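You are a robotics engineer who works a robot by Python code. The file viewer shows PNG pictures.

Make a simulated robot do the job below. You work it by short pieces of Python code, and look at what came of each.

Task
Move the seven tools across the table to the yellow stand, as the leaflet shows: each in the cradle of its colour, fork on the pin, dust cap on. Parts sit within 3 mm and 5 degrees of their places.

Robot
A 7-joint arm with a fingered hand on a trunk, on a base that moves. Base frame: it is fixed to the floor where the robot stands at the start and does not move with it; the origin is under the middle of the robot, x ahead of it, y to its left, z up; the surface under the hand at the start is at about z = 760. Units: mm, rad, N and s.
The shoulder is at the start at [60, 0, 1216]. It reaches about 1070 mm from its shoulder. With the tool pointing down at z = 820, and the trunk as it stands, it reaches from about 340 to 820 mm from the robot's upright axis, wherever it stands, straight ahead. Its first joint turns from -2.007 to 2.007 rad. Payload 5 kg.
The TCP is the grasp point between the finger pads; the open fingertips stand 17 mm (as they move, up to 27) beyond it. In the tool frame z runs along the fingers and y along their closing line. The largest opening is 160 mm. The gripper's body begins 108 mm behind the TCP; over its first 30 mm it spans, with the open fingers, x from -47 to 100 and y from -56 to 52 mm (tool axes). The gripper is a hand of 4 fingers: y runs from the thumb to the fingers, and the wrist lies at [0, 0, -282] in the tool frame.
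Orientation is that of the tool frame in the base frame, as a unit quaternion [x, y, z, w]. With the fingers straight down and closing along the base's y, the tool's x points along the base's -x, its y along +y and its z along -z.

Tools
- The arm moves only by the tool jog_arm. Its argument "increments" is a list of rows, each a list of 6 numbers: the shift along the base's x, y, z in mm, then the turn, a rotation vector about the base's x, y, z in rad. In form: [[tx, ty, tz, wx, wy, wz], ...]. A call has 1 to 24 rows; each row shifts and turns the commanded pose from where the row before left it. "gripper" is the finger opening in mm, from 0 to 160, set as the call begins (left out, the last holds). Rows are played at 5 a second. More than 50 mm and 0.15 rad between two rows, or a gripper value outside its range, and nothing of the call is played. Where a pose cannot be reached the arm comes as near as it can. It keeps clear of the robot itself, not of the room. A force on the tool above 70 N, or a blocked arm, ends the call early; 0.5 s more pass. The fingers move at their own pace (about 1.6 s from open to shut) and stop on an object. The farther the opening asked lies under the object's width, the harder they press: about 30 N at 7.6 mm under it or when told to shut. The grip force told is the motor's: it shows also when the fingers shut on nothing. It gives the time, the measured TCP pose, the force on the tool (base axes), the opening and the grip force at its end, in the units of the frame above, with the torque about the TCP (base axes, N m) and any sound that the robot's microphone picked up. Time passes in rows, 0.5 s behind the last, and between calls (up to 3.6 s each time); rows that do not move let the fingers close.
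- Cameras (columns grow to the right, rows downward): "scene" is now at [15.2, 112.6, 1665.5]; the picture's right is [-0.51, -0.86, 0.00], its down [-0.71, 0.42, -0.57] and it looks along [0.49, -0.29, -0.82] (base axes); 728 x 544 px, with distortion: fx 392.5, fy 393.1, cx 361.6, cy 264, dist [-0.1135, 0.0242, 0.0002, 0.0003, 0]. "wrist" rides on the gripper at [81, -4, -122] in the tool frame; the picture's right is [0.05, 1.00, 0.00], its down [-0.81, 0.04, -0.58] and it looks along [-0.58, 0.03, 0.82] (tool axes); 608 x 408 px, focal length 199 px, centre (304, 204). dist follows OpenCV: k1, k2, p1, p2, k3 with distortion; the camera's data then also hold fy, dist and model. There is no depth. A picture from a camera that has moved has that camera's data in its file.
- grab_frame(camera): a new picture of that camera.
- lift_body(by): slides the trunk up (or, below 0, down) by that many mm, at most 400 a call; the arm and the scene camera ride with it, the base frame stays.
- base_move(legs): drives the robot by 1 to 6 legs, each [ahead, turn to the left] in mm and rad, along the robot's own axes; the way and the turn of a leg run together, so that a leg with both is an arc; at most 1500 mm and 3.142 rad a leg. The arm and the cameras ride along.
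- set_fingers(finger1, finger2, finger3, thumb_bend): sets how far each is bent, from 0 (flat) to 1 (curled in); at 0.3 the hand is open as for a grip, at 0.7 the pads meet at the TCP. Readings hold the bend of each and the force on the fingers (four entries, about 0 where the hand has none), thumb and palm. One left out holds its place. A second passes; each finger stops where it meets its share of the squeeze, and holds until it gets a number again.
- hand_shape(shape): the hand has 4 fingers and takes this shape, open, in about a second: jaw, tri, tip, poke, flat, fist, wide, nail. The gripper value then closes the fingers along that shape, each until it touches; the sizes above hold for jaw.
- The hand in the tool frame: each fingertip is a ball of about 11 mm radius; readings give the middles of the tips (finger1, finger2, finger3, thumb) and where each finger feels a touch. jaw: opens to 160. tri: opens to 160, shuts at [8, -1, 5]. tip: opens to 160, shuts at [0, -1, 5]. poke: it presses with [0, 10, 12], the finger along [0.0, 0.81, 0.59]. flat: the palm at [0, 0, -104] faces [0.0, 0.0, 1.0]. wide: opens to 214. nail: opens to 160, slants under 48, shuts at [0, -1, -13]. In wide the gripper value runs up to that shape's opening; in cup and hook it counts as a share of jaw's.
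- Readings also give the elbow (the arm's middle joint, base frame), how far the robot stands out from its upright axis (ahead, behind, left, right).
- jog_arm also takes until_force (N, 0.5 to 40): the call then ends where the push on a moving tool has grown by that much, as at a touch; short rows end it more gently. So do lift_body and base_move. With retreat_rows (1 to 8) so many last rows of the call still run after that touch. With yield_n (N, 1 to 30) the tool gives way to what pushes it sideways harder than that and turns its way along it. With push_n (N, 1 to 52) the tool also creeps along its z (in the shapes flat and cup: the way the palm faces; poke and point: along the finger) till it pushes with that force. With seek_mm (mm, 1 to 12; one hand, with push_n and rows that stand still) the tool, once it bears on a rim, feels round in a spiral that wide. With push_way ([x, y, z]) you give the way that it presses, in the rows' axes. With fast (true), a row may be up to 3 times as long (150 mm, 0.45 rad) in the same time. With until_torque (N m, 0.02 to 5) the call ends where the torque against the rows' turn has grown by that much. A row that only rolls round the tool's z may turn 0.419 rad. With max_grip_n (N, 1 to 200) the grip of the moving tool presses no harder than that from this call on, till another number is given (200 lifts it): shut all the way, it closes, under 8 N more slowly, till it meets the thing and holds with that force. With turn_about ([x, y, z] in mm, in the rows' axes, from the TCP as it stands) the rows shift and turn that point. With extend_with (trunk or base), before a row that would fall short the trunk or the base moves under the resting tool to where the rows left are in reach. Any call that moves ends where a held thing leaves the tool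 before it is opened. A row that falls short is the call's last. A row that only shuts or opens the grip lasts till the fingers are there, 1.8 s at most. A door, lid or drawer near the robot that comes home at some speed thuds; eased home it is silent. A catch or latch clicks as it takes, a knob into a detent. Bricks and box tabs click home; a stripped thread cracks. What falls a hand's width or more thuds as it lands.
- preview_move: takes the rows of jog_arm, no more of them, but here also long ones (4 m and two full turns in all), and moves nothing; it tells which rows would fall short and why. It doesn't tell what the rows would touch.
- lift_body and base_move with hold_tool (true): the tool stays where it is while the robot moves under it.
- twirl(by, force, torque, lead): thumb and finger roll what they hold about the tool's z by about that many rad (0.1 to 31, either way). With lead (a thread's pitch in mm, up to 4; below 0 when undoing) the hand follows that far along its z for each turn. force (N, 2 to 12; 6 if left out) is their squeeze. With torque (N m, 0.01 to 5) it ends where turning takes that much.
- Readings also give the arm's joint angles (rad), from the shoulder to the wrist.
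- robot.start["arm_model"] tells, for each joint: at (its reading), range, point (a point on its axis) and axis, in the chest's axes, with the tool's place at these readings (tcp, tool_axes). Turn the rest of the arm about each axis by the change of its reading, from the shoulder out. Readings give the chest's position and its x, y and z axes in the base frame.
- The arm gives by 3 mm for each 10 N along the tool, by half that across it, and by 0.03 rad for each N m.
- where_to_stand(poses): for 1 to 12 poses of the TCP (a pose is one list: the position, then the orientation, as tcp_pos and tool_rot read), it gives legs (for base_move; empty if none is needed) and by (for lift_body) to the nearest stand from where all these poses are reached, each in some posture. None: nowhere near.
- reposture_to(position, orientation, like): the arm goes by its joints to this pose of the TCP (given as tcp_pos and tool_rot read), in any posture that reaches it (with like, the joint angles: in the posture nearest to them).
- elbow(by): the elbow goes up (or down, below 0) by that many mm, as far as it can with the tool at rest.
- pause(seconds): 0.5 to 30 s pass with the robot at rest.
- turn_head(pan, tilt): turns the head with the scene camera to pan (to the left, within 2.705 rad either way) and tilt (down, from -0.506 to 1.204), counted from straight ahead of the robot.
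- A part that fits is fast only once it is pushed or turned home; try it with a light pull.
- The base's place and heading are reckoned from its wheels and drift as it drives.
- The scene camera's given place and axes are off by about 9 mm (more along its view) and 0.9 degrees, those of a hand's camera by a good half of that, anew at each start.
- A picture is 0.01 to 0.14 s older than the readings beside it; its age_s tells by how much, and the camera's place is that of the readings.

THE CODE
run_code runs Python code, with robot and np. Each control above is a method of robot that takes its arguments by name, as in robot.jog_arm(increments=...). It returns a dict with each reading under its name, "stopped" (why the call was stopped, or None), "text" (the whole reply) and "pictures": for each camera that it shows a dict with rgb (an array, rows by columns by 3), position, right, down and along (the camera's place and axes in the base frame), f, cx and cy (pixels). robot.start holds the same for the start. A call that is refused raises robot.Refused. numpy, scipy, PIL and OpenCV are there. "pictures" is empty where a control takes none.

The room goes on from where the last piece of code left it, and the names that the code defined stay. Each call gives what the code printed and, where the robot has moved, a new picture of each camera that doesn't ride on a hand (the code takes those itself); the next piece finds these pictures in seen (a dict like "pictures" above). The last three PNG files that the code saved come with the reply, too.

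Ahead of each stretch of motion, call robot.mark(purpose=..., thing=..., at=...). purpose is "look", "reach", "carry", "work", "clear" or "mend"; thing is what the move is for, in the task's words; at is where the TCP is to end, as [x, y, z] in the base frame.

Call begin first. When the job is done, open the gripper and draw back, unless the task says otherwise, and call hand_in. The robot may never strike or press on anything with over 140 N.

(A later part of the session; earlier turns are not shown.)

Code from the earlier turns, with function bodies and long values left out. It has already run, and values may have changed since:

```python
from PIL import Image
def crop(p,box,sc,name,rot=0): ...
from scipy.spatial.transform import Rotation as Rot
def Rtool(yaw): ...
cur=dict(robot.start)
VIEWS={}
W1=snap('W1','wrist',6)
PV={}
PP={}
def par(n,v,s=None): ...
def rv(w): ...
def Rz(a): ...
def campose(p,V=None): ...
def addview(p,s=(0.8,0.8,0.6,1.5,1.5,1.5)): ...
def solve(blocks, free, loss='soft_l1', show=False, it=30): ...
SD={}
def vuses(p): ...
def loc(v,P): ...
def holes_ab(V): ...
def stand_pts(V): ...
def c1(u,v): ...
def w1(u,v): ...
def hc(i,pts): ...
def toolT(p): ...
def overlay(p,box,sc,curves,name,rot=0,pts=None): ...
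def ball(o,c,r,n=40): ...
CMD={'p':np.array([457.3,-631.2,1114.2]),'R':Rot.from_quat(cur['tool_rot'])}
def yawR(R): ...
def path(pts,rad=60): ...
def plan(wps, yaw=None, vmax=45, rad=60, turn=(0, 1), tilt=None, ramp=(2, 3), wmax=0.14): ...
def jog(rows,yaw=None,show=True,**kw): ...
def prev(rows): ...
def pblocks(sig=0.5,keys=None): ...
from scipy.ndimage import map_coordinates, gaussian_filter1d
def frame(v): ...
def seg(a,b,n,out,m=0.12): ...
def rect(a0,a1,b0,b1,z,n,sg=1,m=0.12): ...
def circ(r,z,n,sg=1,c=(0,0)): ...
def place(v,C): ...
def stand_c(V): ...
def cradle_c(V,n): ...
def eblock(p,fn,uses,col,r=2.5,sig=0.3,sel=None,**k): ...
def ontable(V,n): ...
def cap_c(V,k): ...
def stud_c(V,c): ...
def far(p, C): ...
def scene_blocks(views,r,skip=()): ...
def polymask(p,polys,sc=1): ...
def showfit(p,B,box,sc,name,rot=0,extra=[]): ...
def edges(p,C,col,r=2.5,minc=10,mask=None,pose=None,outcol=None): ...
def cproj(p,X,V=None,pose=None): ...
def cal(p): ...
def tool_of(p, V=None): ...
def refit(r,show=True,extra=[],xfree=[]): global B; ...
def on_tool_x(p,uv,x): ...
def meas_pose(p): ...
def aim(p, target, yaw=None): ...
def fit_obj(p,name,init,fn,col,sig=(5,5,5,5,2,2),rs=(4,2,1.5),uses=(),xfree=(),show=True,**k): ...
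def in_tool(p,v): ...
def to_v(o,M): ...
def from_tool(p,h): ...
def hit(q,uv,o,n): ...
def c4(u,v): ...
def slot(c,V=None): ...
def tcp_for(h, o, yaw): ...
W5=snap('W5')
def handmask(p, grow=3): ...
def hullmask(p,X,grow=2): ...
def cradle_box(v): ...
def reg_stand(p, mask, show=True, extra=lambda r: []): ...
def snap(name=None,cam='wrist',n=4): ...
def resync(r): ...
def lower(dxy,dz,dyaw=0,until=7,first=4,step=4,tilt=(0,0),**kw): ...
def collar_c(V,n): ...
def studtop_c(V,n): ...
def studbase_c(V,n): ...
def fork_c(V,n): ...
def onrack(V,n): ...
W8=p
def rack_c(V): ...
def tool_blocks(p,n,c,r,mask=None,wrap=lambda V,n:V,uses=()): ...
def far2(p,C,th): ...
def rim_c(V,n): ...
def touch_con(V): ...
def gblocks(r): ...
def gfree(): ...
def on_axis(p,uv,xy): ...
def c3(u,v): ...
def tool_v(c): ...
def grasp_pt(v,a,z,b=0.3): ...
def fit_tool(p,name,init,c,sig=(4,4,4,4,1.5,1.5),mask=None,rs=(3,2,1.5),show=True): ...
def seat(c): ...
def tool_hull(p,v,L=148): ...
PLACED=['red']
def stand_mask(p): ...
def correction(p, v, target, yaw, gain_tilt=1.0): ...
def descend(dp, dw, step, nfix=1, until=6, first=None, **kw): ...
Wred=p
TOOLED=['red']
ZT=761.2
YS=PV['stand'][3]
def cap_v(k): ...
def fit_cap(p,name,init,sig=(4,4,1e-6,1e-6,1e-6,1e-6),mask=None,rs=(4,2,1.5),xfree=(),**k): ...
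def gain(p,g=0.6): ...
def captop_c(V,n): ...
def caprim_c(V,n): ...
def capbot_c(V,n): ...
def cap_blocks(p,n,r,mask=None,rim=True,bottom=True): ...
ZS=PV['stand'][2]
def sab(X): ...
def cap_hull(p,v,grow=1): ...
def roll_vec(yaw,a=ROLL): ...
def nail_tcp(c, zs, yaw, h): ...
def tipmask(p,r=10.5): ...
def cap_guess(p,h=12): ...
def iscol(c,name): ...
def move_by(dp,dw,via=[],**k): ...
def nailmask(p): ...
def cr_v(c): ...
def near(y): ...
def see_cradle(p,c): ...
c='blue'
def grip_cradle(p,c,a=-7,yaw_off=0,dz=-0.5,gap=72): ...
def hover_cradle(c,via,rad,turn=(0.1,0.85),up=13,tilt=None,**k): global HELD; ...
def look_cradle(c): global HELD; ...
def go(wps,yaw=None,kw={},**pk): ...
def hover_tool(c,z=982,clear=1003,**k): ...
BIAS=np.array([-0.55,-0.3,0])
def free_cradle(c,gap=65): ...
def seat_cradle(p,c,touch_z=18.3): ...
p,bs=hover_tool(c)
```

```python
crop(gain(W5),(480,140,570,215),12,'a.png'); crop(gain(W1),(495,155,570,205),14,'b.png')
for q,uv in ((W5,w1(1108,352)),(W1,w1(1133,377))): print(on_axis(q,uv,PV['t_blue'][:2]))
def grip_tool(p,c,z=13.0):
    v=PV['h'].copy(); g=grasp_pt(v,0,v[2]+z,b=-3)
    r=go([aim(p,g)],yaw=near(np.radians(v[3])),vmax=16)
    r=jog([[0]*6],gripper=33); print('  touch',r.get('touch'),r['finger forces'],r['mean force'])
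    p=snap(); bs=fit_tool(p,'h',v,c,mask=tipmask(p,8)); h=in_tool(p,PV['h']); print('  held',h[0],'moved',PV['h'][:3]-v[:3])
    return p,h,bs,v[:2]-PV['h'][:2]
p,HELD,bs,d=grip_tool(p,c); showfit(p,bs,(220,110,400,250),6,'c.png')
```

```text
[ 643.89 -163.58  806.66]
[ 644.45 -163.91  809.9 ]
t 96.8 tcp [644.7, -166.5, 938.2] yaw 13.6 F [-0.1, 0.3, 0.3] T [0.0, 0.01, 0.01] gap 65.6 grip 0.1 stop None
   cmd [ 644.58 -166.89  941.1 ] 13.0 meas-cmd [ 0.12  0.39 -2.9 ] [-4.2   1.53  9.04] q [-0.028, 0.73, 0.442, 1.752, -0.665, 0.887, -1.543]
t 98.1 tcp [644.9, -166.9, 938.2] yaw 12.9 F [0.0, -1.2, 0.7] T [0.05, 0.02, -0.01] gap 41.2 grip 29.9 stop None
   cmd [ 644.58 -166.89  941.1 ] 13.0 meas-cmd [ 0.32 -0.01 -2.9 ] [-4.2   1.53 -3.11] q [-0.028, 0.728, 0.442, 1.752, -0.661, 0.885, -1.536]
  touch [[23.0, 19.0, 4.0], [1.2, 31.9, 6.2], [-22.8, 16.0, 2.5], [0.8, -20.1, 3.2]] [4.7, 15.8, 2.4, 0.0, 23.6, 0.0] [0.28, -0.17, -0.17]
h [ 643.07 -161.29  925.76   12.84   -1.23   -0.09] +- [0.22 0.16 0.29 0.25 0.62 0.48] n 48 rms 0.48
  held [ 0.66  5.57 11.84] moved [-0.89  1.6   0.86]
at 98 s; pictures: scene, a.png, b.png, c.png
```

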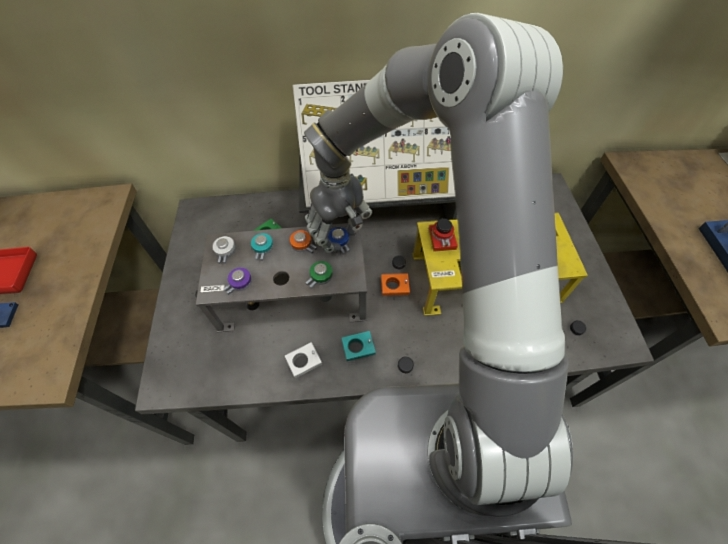

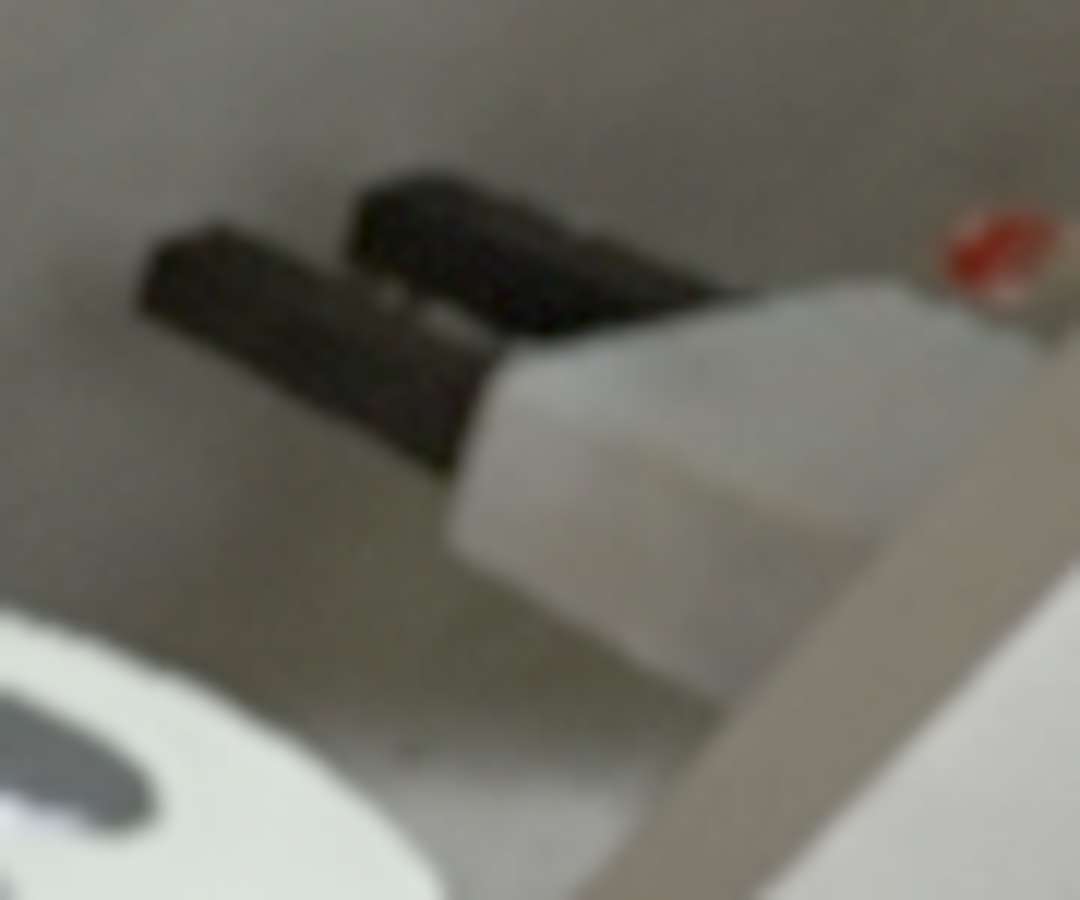

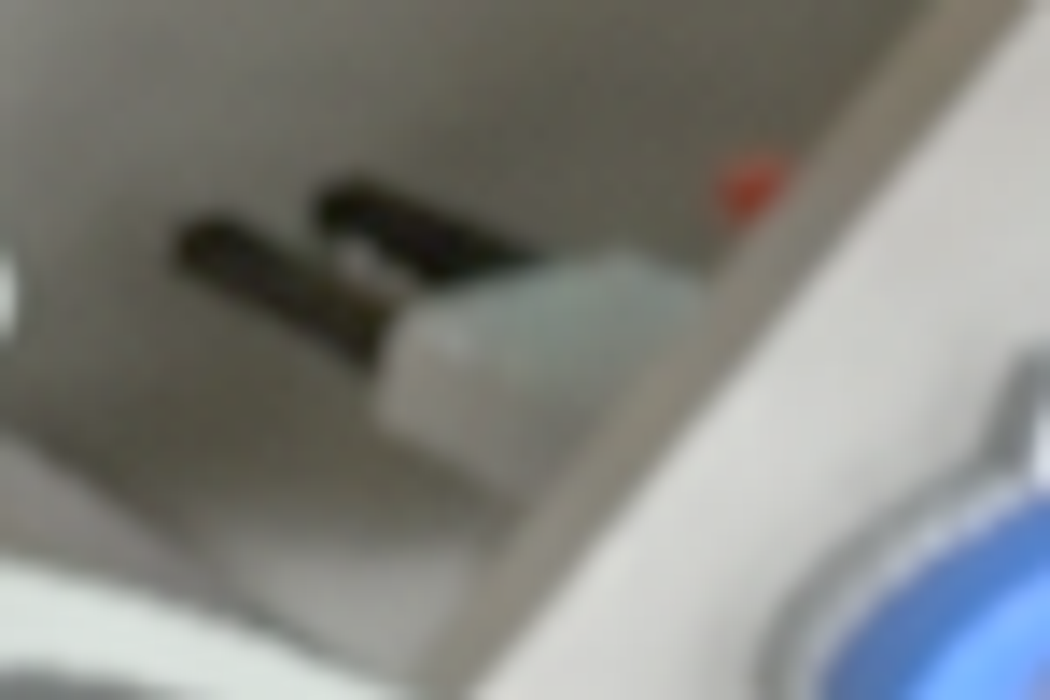

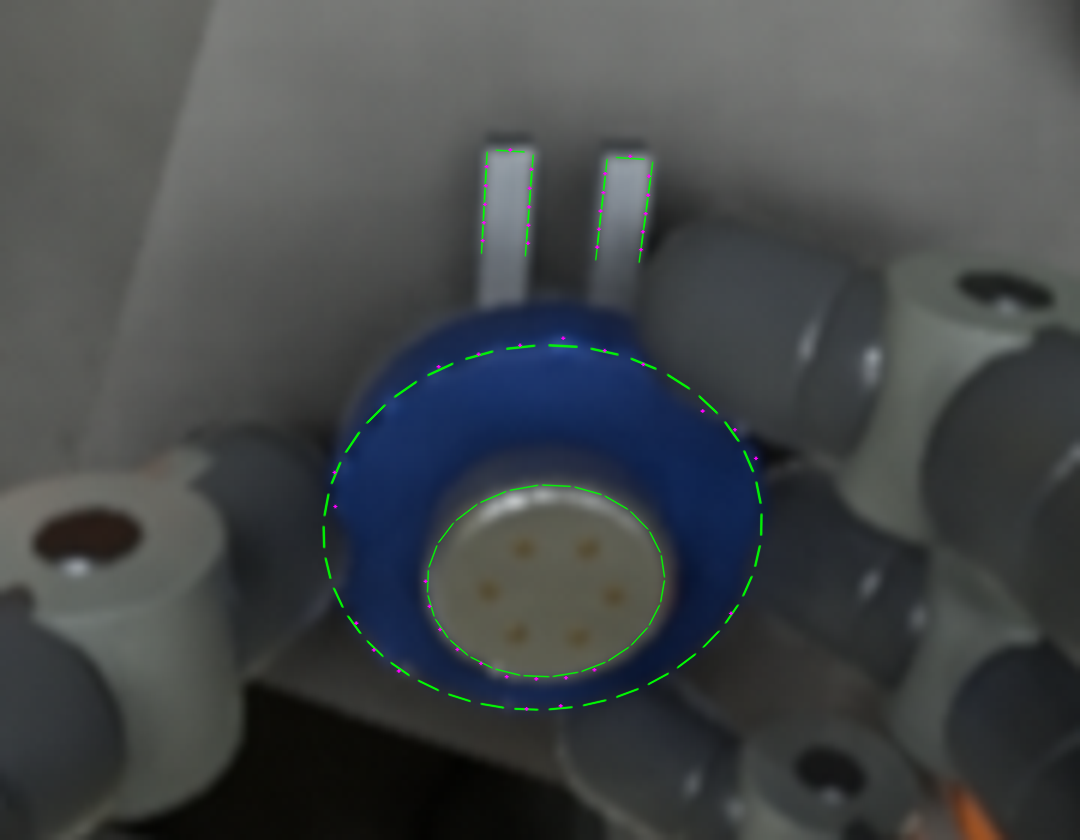

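```python
from scipy.ndimage import gaussian_filter
par('dotd',[7.0,21.0],[2,2])
def dots_x(V,n):
    d=V['dotd']; t=np.radians(30+60*np.arange(6)); return loc(V[n],np.c_[d[0]*np.cos(t),d[0]*np.sin(t),np.full(6,d[1])])
def dot_block(p,n,wrap=lambda V,n:V,uses=(),r=3,sig=0.15):
    if 'gold' not in p:
        f=p['rgb'].astype(np.float32); g_=(f[...,0]-f[...,2])/(f.sum(2)/3+20); p['gold']=gaussian_filter(g_,0.9)
    G_=p['gold']; uv=cproj(p,dots_x(wrap(PV,n),n)); out=[];ok=[]
    if not(np.isfinite(uv).all() and (uv>8).all() and (uv<[G_.shape[1]-8,G_.shape[0]-8]).all()): return []
    sp=np.linalg.norm(uv-np.roll(uv,1,0),axis=1).min()
    if sp<4.5: return []
    r=min(r,sp*.4); s=np.arange(-r,r+.01,.05)
    for q in uv:
        X,Y=np.meshgrid(q[0]+s,q[1]+s); x0,y0=int(q[0])-7,int(q[1])-7
        Z=map_coordinates(G_[y0:y0+15,x0:x0+15],[Y-y0,X-x0],order=3,mode='nearest'); i,j=np.unravel_index(Z.argmax(),Z.shape)
        ok.append(0<i<len(s)-1 and 0<j<len(s)-1 and Z.max()-np.median(Z)>0.01); out.append((X[i,j],Y[i,j]))
    ok=np.array(ok); m=np.array(out)[ok]
    if ok.sum()<3: return []
    def f(V): return ((cproj(p,dots_x(wrap(V,n),n)[ok],V)-m)/sig).ravel()
    f.uv=m; f.p=p; f.sig=sig; f.fn=lambda V:np.zeros((0,3,3))
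    return [(f,vuses(p)|{n,'dotd',*uses})]
Wb=[q for q in VIEWS.values() if q['cam']=='wrist'][-2]; Wg=p
# upright views for the model: rack view, red tool at rest in its cradle, blue hover
par('tb',[*PV['t_blue'][:2],925,13.2,0,0],(3,3,1e-6,3,1e-6,1e-6)); PV['tb'][2]=PP['tb'][0][2]=PV['zt'][0]
par('tr',[*PV['u_red'][:4],0,0],(2,2,0.2,2,1e-6,1e-6))
for r in (3,2):
    DB=[]
    for cc in ('green','red','blue'): DB+=dot_block(W8,'t_'+cc,onrack,['zt'],r)+tool_blocks(W8,'t_'+cc,cc,1.5,W8['mask'],onrack,['zt'])
    DB+=dot_block(Wb,'tb',r=r)+tool_blocks(Wb,'tb','blue',1.5,tipmask(Wb))+dot_block(Wred,'tr',r=r)+tool_blocks(Wred,'tr','red',1.5,tipmask(Wred))
    DB+=dot_block(Wb,'t_green',onrack,['zt'],r)+tool_blocks(Wb,'t_green','green',1.5,None,onrack,['zt'])
    DB+=sum([tool_blocks(VIEWS[v],'t_'+cc,cc,1.5,VIEWS[v]['mask'],onrack,['zt']) for v in ('W2','W0') for cc in ('green','blue')],[])
    solve(DB,['dotd','td','tb','tr','t_green','t_red','t_blue','n_'+Wb['name']],it=6)
for n in ['dotd','td','tb','tr','t_green']: print(n,PV[n],SD[n])
print([(b[0].p['name'],len(b[0].uv),round(float(np.sqrt(np.mean(b[0](PV)**2))*b[0].sig),2)) for b in DB if 'dotd' in b[1]])
def fit_tool(p,name,init,c,sig=(4,4,4,4,1.5,1.5),mask=None,rs=(3,2,1.5),show=True):
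    par(name,init,sig)
    for i,r in enumerate(rs):
        bs=tool_blocks(p,name,c,r,mask)+(dot_block(p,name) if i>0 else []); solve(bs,[name],it=6)
    res=np.concatenate([f(PV)*f.sig for f,u in bs])
    if show: print(name,PV[name],'+-',SD[name],'n',len(res),'rms %.2f'%np.sqrt(np.mean(res**2)),'dots',[len(f.uv) for f,u in bs if 'dotd' in u])
    return bs
fit_tool(Wred,'x',PV['tr'],'red',mask=tipmask(Wred)); fit_tool(Wb,'x',PV['tb'],'blue',mask=tipmask(Wb))
for nm in list(VIEWS):
    q=VIEWS[nm]
    if q['cam']=='wrist' and q.get('touch') and q['touch'][0] and 30<q['gap']<42 and q is not Wg:
        fit_tool(q,'x',from_tool(q,(np.array([2,4.5,12.]),Rtool(0).as_matrix())),'red',mask=tipmask(q,9))
bs=fit_tool(Wg,'h',PV['h'],'blue',mask=tipmask(Wg,9)); showfit(Wg,bs,(220,110,400,250),6,'c.png')
```

```text
dotd [ 6.97 21.69] [0.02 0.09]
td [25.62 11.82 13.36 20.36  4.02  8.66 41.61 25.29] [0.04 0.11 0.07 0.17 0.03 0.03 0.08 0.07]
tb [ 643.65 -163.47  924.93   13.2     0.      0.  ] [0.18 0.17 0.   0.13 0.   0.  ]
tr [ 606.03 -418.33  925.09   -7.83    0.      0.  ] [0.12 0.04 0.15 0.09 0.   0.  ]
t_green [ 555.8  -103.51  922.    -55.62    0.      0.  ] [   0.04    0.04 1000.      0.07    0.      0.  ]
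[('W12_', 6, 0.07), ('W12_', 6, 0.08), ('W12_', 6, 0.07), ('W47_', 6, 0.09), ('W21_', 6, 0.13), ('W47_', 6, 0.1)]
x [ 606.05 -418.54  925.05   -8.16   -0.66    0.06] +- [0.18 0.08 0.2  0.15 0.24 0.22] n 80 rms 0.39 dots [6]
x [ 643.73 -163.48  924.51   13.14   -0.29    0.39] +- [0.19 0.11 0.29 0.17 0.3  0.29] n 85 rms 0.30 dots [6]
x [567.53  -7.87 926.    33.42  -1.74  -1.37] +- [0.14 0.13 0.2  0.15 0.24 0.22] n 74 rms 0.41 dots [6]
x [ 567.65   -9.84 1034.79   34.06   -1.66   -0.81] +- [0.15 0.13 0.21 0.15 0.24 0.22] n 72 rms 0.38 dots [6]
x [ 608.59 -418.95 1083.65   -8.     -1.91    0.91] +- [0.19 0.1  0.22 0.17 0.29 0.23] n 70 rms 0.35 dots [6]
x [ 604.61 -419.7   949.32   -7.64    0.87    0.05] +- [0.18 0.09 0.21 0.16 0.26 0.21] n 73 rms 0.34 dots [6]
x [ 606.03 -418.3   925.89   -7.59    0.44   -0.09] +- [0.19 0.09 0.22 0.16 0.27 0.22] n 72 rms 0.39 dots [6]
h [ 643.03 -161.18  925.79   13.03   -2.41   -0.4 ] +- [0.18 0.14 0.22 0.21 0.36 0.25] n 60 rms 0.28 dots [6]
at 98 s; pictures: c.png
```

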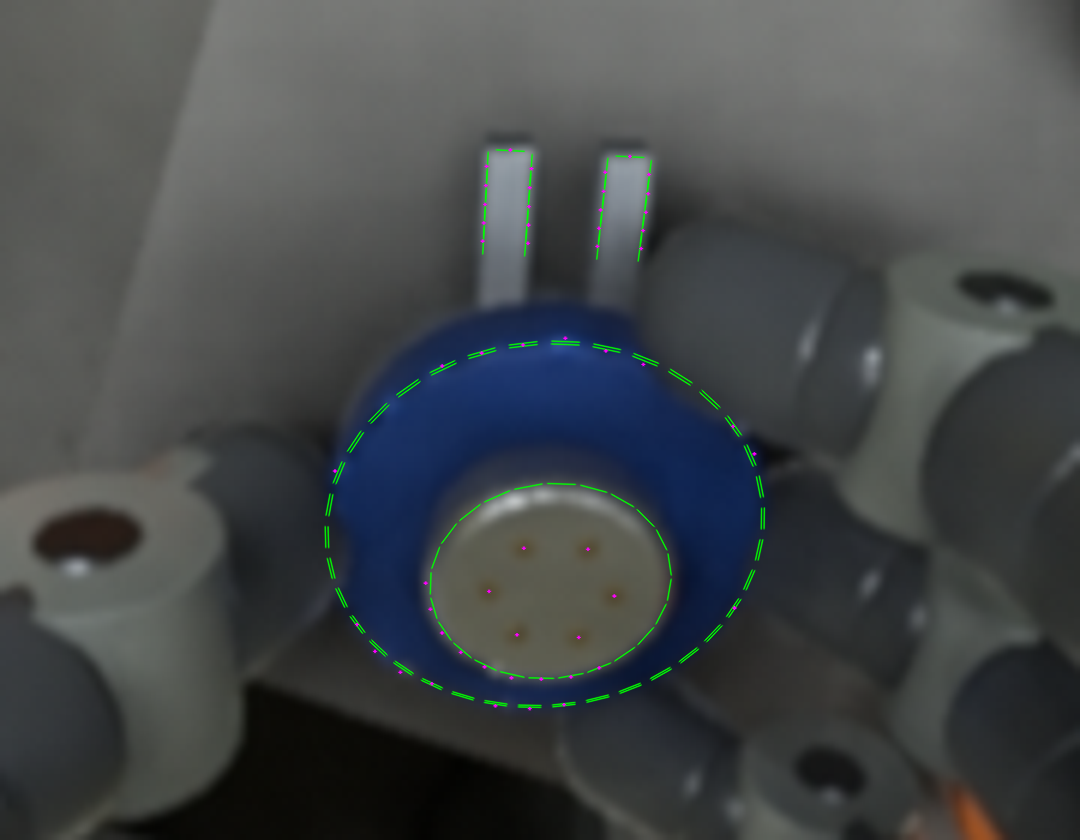

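```python
TL={'red':140,'blue':111,'purple':119,'teal':126,'white':132}
TBIAS=np.array([0,0,0,0,0.35,0])
def carry_tool(p,c,rest,top=None):
    global HELD
    v=PV['h']+TBIAS; L=TL[c]; o,yw=seat(c)
    dp,dw=correction(p,v,rest+[0,0,6],v[3],0.9)
    dp2,dw2=correction(p,v,o+[0,0,7.5+L+20],yw,0.9)
    P0=CMD['p'].copy(); R0=CMD['R']; T=P0+dp2; top=top or 938+L+62
    robot.mark(purpose='carry',thing=c+' tool',at=list(T-[0,0,L+20]))
    rows=[[*(dp*.4),*(dw*.4)],[*(dp*.6),*(dw*.6)]]; z=0
    for s in (9,13,17,20,22,24):
        rows.append([0,0,s,0,0,0]); z+=s
    save=dict(CMD)
    CMD['p']=P0+dp+[0,0,z]; CMD['R']=Rot.from_rotvec(dw)*R0; CMD['yaw']=near(yawR(CMD['R']))
    R1=Rot.from_rotvec(dw2)*R0; y=near(yawR(R1))
    Ltot=(top-CMD['p'][2])+np.linalg.norm((T-CMD['p'])[:2])+(top-T[2]); t0=max(0.0,(938+L+8-CMD['p'][2]))/Ltot+.02
    for vm in range(40,50):
        more,_=plan([(CMD['p'][0],CMD['p'][1],top),(T[0],T[1],top),T],y,vmax=vm,rad=[36,30],turn=(t0,.92),tilt=(R1*Rtool(y).inv()).as_rotvec(),ramp=(1,3))
        if len(rows)+len(more)<=24: break
    CMD.update(save); rows=np.vstack([rows,more]); t=prev(rows); assert 'every row' in t,t
    for part in ([rows] if len(rows)<=24 else [rows[:8],rows[8:]]):
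        r=jog(part)
        if r['stopped']: resync(r); raise RuntimeError(r['stopped'])
    print('  touch',r.get('touch'),r['finger forces'])
    return look_tool(c)
def look_tool(c):
    global HELD
    L=TL[c]+7.5; o,yw=seat(c); p=snap(); ps=snap(cam='scene')
    v=from_tool(p,HELD); bs=reg_stand(p,stand_mask(p)|tool_hull(p,v,L))
    bs+=fit_tool(p,'h',from_tool(p,HELD),c,mask=tipmask(p,9)); HELD=in_tool(p,PV['h']); v=PV['h']+TBIAS
    print('  tip',loc(v,[0,0,-L])-o,'top',v[:3]-o,'yaw',v[3]-yw)
    ax=loc(v,[[0,0,z] for z in np.linspace(0,-L,5)]); u,w=cproj(ps,ax[2]).astype(int)
    a=showfit(p,bs,(210,70,410,250),5,None,extra=[(cproj(p,ax),(0,255,255))]); b=overlay(ps,(u-35,w-50,u+35,w+50),9,[(cproj(ps,ax),(0,255,255))],None)
    im=Image.new('RGB',(a.width+b.width,a.height)); im.paste(a,(0,0)); im.paste(b,(a.width,0)); im.save('t.png')
    return p,bs
HELD=in_tool(Wg,PV['h']); rest=PV['h'][:3]+[d[0],d[1],0]; rest[2]=PV['zt'][0]
p,bs=carry_tool(Wg,c,rest)
```

```text
t 102.8 tcp [593.7, -519.1, 1068.1] yaw -8.1 F [0.4, -0.3, -3.0] T [0.01, -0.02, -0.02] gap 39.3 grip 24.3 stop None
   cmd [ 592.73 -518.58 1071.06] -8.1 meas-cmd [ 0.97 -0.52 -2.96] [-6.59  3.33 -1.65] q [0.557, 0.515, 0.344, 1.674, -0.489, 1.166, -2.103]
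  touch [[22.9, 17.4, 3.8], [0.9, 31.6, 7.1], [-22.1, 15.9, 2.9], [1.3, -20.4, 4.2]] [3.9, 14.2, 2.0, 0.0, 18.5, 0.0]
view [-0.13  0.23  0.46 -0.65 -0.82 -0.73] +- [0.24 0.16 0.12 0.66 1.3  0.42] n 160 rms 0.12
h [ 593.56 -513.76 1055.29   -7.58   -0.42    0.82] +- [0.18 0.08 0.21 0.15 0.24 0.22] n 77 rms 0.34 dots [6]
  tip [-1.46 -1.77 19.36] top [  0.24  -1.62 137.84] yaw 0.4727433266824361
at 103 s; pictures: scene, t.png
```

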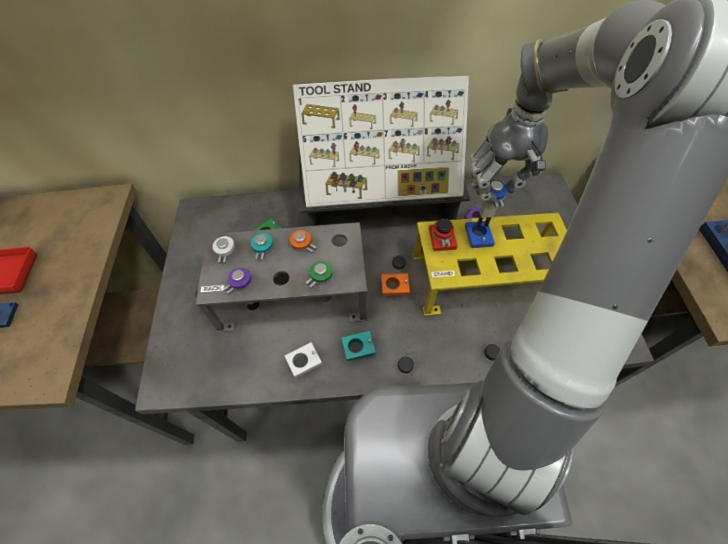

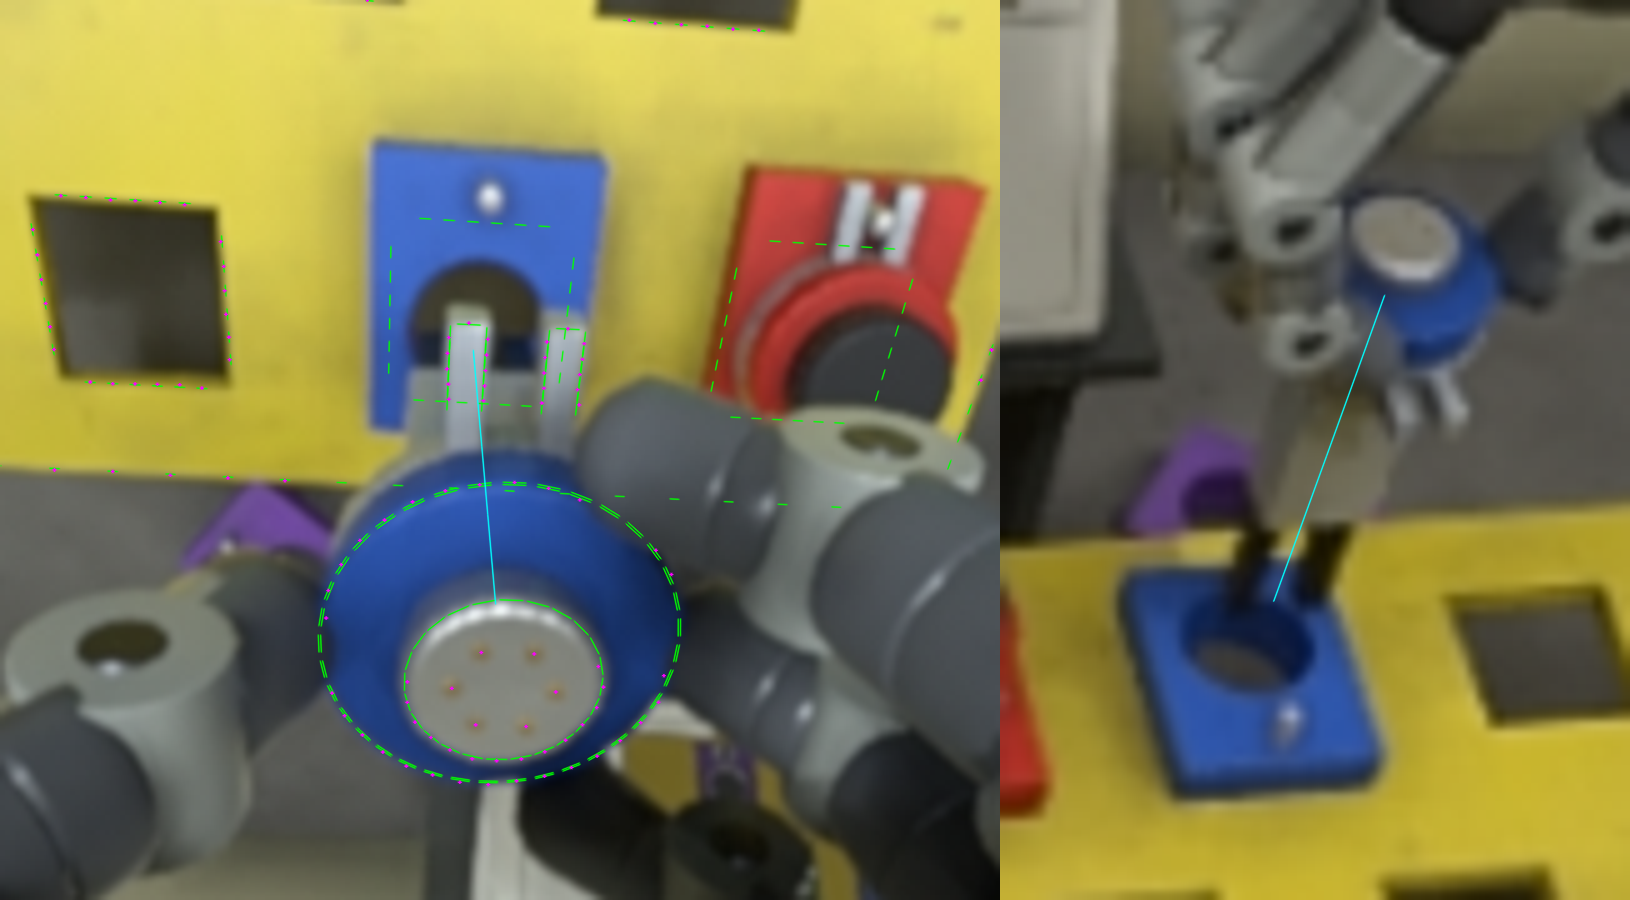

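```python
def tool_target(c):
    o,yw=seat(c); s_=slot(c); return np.array([o[0]*.75+s_[0]*.25,o[1]*.75+s_[1]*.25,o[2]]),yw
def tool_in(p,c,h=20):
    o,yw=tool_target(c); dp,dw=correction(p,PV['h']+TBIAS,o+[0,0,7.5+h],yw,0.8)
    r=descend(dp,dw,10,2,until=6,first=4)
    if r['stopped']: print('STOP')
    return look_tool(c)
p,bs=tool_in(p,c)
```

```text
t 107.7 tcp [593.6, -516.7, 958.6] yaw -8.4 F [0.4, 0.1, -2.6] T [-0.02, -0.01, 0.01] gap 38.4 grip 21.3 stop None
   cmd [ 592.47 -516.85  960.71] -8.5 meas-cmd [ 1.13  0.15 -2.11] [-2.36  2.47  2.41] q [0.536, 0.668, 0.314, 1.747, -0.464, 0.888, -1.972]
view [-0.45 -0.53 -0.3  -0.41 -0.11 -0.3 ] +- [0.08 0.06 0.07 0.36 0.98 0.35] n 119 rms 0.10
h [ 593.59 -511.41  945.05   -8.03    0.97    1.32] +- [0.19 0.09 0.21 0.16 0.26 0.26] n 68 rms 0.38 dots [6]
  tip [ -2.46   3.46 -90.83] top [ 0.27  0.73 27.61] yaw 0.02465098550867495
at 108 s; pictures: scene, t.png
```

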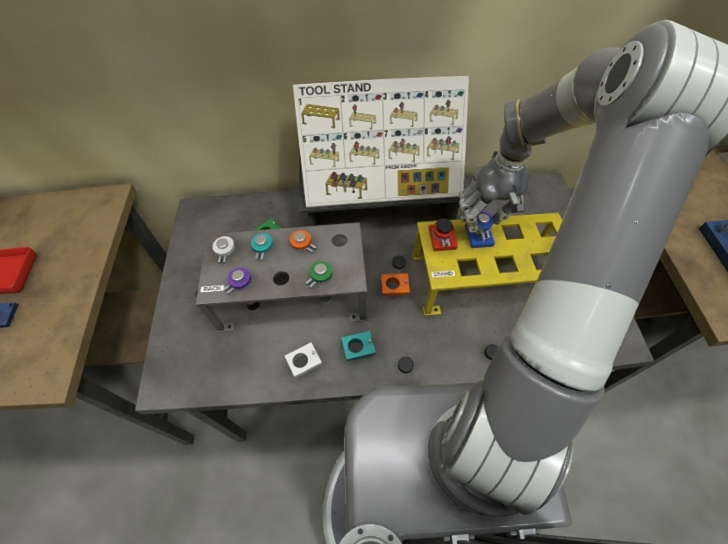

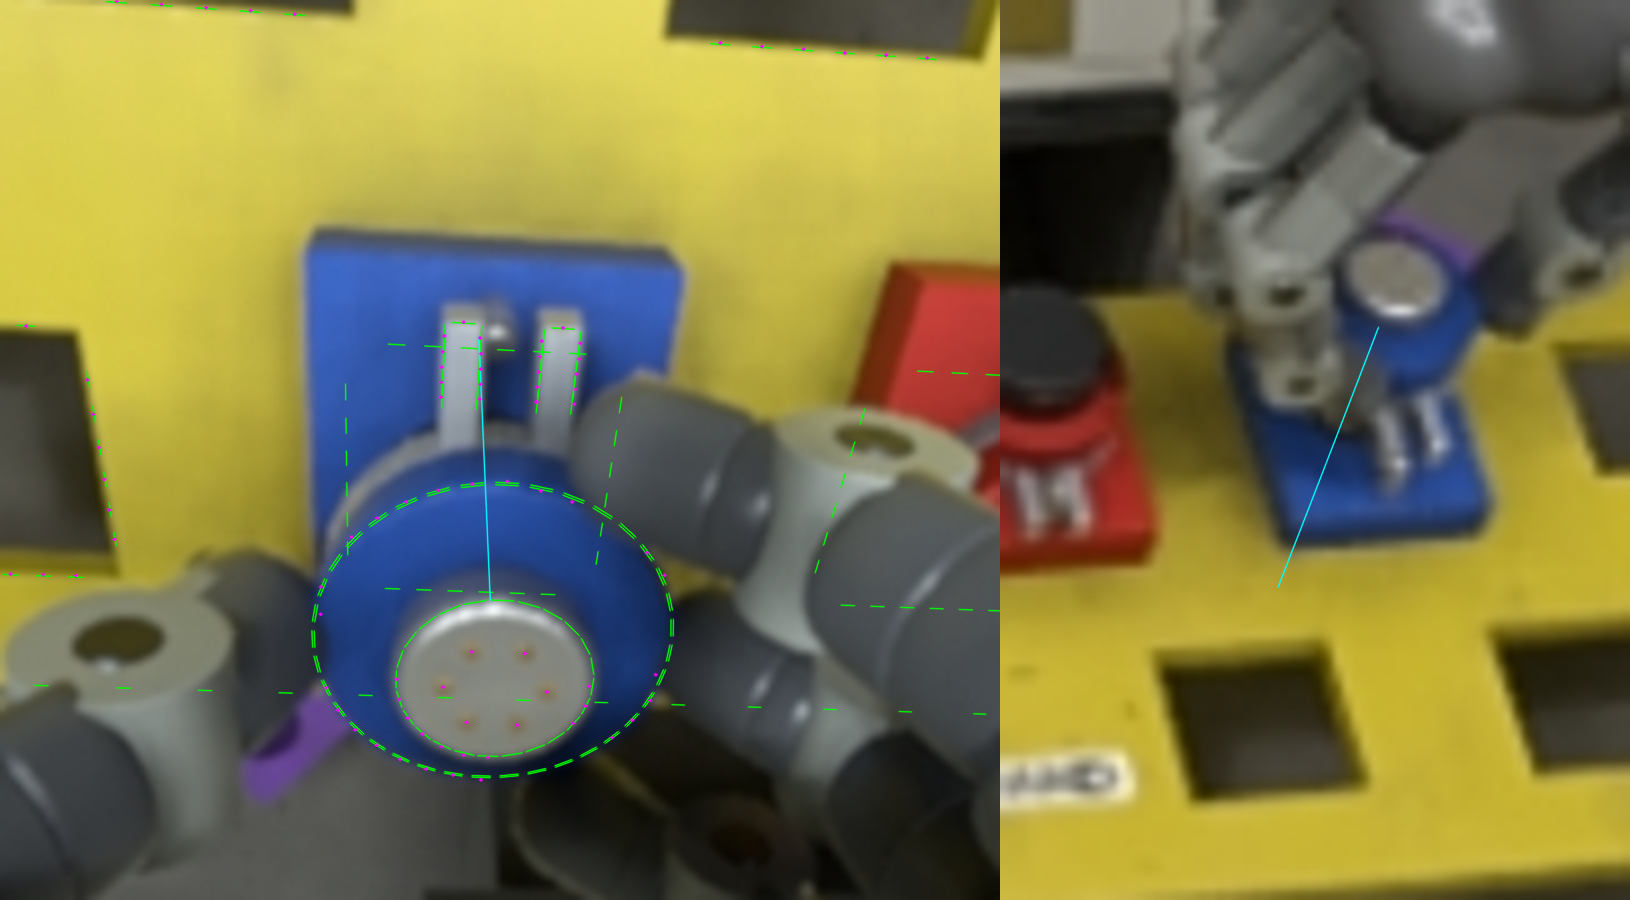

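```python
def tool_down(p,c):
    o,yw=tool_target(c); dp,dw=correction(p,PV['h']+TBIAS,o+[0,0,7.5-1.2],yw,0.7)
    r=descend(dp,dw,4,2,until=8,first=2.5)
    p,bs=look_tool(c); h=PV['h'][2]-o[2]-7.5; print('  above seat %.1f'%h)
    if h>1.8: raise RuntimeError('tool not down')
    return p,bs
def free_tool(c,gap=62):
    o,yw=seat(c)
    robot.mark(purpose='clear',thing=c+' tool',at=list(CMD['p']+[0,0,40]))
    r=jog([[0]*6,[0]*6],gripper=gap)
    p=snap(); v=np.array([*(o+[0,0,7.5]),yw,0,0]); bs=reg_stand(p,stand_mask(p)|tool_hull(p,v,10))
    bs+=fit_tool(p,'u_'+c,v,c,sig=(4,4,1,4,.3,.3),mask=tipmask(p,9)); u=PV['u_'+c]
    print('  rests: vs cradle',u[:3]-o,'vs slot',u[:3]-slot(c),'yaw',u[3]-YS)
    if c not in TOOLED: TOOLED.append(c)
    showfit(p,bs,(200,90,420,250),5,'u.png')
    return p,bs
p,bs=tool_down(p,c); p,bs=free_tool(c)
```

```text
t 109.4 tcp [592.7, -517.3, 938.8] yaw -8.3 F [1.4, -0.2, -0.7] T [-0.06, -0.01, 0.01] gap 38.4 grip 21.2 stop None
   cmd [ 592.15 -517.25  939.47] -8.5 meas-cmd [ 0.55 -0.05 -0.67] [0.54 3.53 4.44] q [0.527, 0.691, 0.3, 1.77, -0.464, 0.813, -1.934]
view [-1.88  0.06 -0.15  1.07  0.83 -0.48] +- [0.05 0.05 0.06 0.32 0.85 0.33] n 109 rms 0.10
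h [ 592.54 -511.93  925.24   -7.6     0.73    0.  ] +- [0.2  0.1  0.22 0.18 0.29 0.32] n 61 rms 0.42 dots [6]
  tip [  -0.79    2.45 -110.68] top [-0.78  0.22  7.8 ] yaw 0.453364468987437
  above seat 0.3
t 111.0 tcp [592.6, -516.5, 938.3] yaw -8.3 F [0.1, 0.4, -0.1] T [-0.03, 0.01, 0.0] gap 61.8 grip 0.1 stop None
   cmd [ 592.15 -517.25  939.47] -8.5 meas-cmd [ 0.45  0.75 -1.17] [-1.31  5.67  4.42] q [0.527, 0.695, 0.3, 1.768, -0.464, 0.813, -1.934]
view [-0.57  0.91 -0.17 -1.   -0.28 -1.1 ] +- [0.05 0.05 0.06 0.31 0.87 0.33] n 105 rms 0.10
u_blue [ 592.6  -512.22  925.07   -8.07   -0.21    0.24] +- [0.17 0.07 0.19 0.13 0.19 0.21] n 72 rms 0.40 dots [6]
  rests: vs cradle [-0.72 -0.08  7.62] vs slot [-1.43 -0.54 23.85] yaw 0.07074153854699894
at 111 s; pictures: scene, t.png, u.png
```

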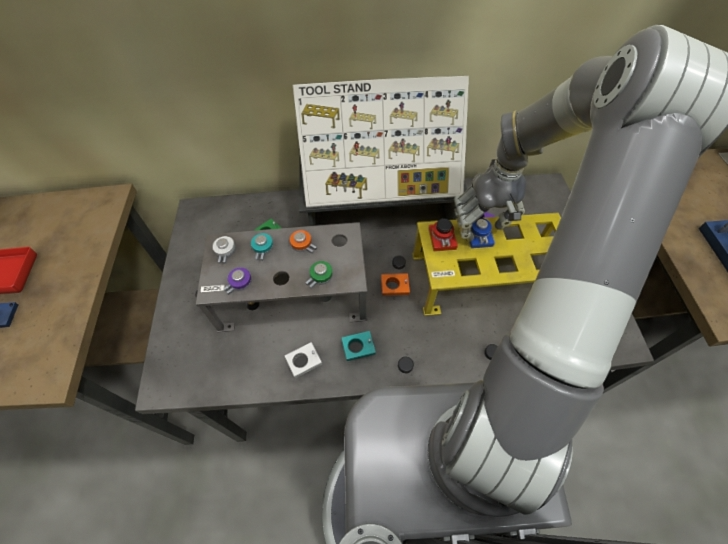

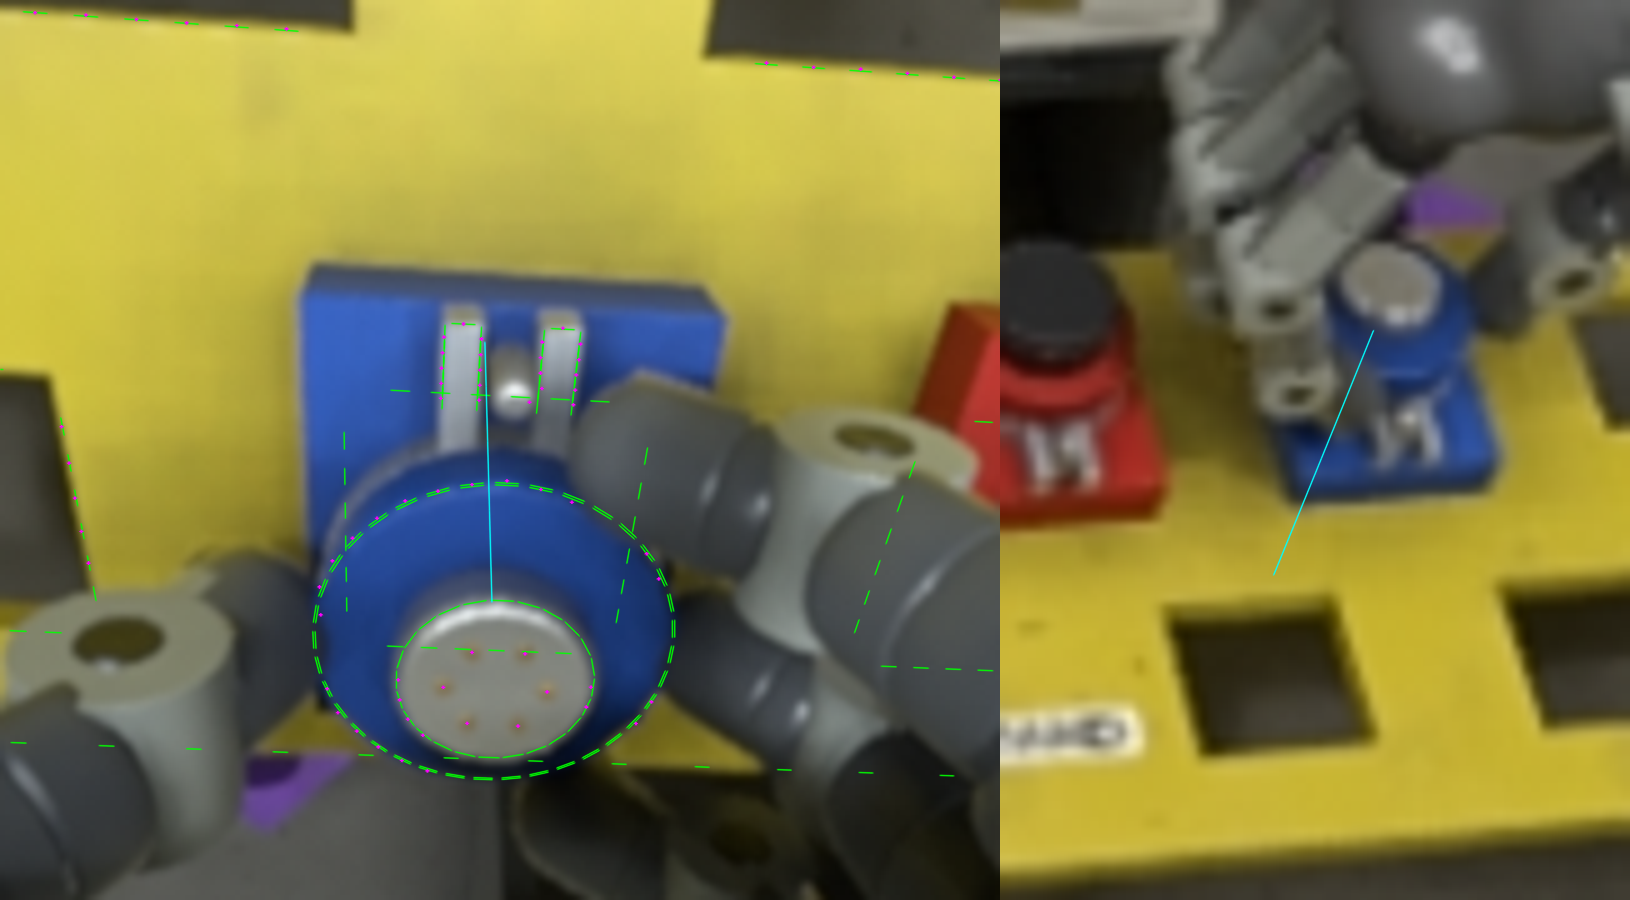

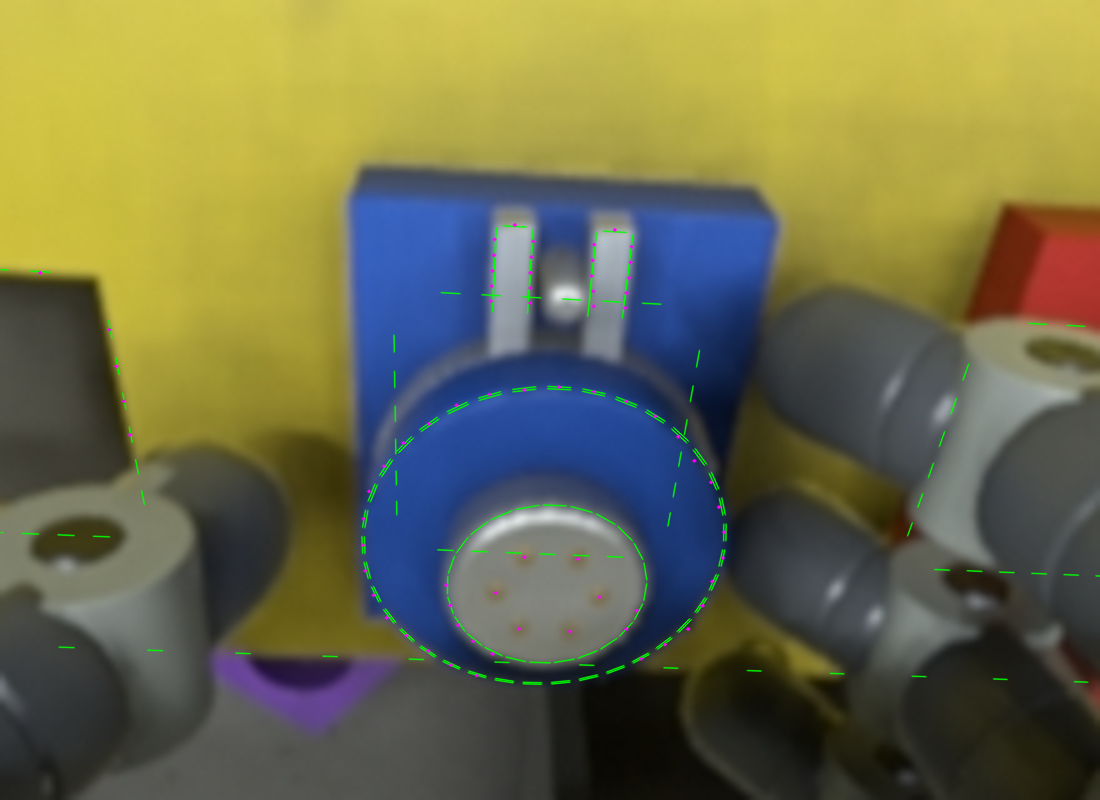

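```python
JROLL=np.radians(2.0)
def jaw_tcp(c,zs,yaw,h,roll=None):
    R=(Rot.from_rotvec(roll_vec(yaw,JROLL if roll is None else roll))*Rtool(yaw)).as_matrix()
    return np.array([c[0],c[1],zs+12+h])-R@np.array([0,-0.5,5.2])
def see_cap(p,k):
    bs=fit_cap(p,'h',cap_v(k),mask=tipmask(p)); print('  vs map',PV['h'][:2]-cap_v(k)[:2]); return bs
def hover_cap(k,c,yaw,h=30,via=None,rad=None,**kk):
    g=jaw_tcp(cap_v(k),ZT,yaw,h)
    robot.mark(purpose='reach',thing='dust cap for the %s tool'%c,at=[g[0],g[1],778])
    side=Rtool(CMD['yaw']).as_matrix()[:,1]*1.5
    via=via or [(g[0],g[1],1005)]
    r=go([CMD['p']+side+[0,0,8],(*(CMD['p']+side)[:2],1005)]+via+[g],yaw=yaw,tilt=roll_vec(yaw,JROLL),rad=rad or [3,38,90],turn=(0.15,0.8),**kk)
    p=snap(); return p,see_cap(p,k)
p,bs=hover_cap('D',c,np.radians(YS))
showfit(p,bs,(200,90,420,250),5,'a.png')
```

```text
t 114.1 tcp [329.5, -475.4, 806.7] yaw -8.4 F [0.3, 0.0, -0.4] T [-0.03, -0.02, 0.0] gap 62.0 grip 0.1 stop None
   cmd [ 329.77 -477.01  808.41] -8.1 meas-cmd [-0.27  1.61 -1.71] [-0.62  2.6  -3.99] q [0.618, 0.721, 0.054, 2.419, -0.353, 0.031, -1.862]
h [ 328.93 -478.07  761.2     0.      0.      0.  ] +- [0.07 0.07 0.   0.   0.   0.  ] n 56 rms 0.54
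  vs map [-0.8  -0.75]
at 114 s; pictures: scene, a.png
```

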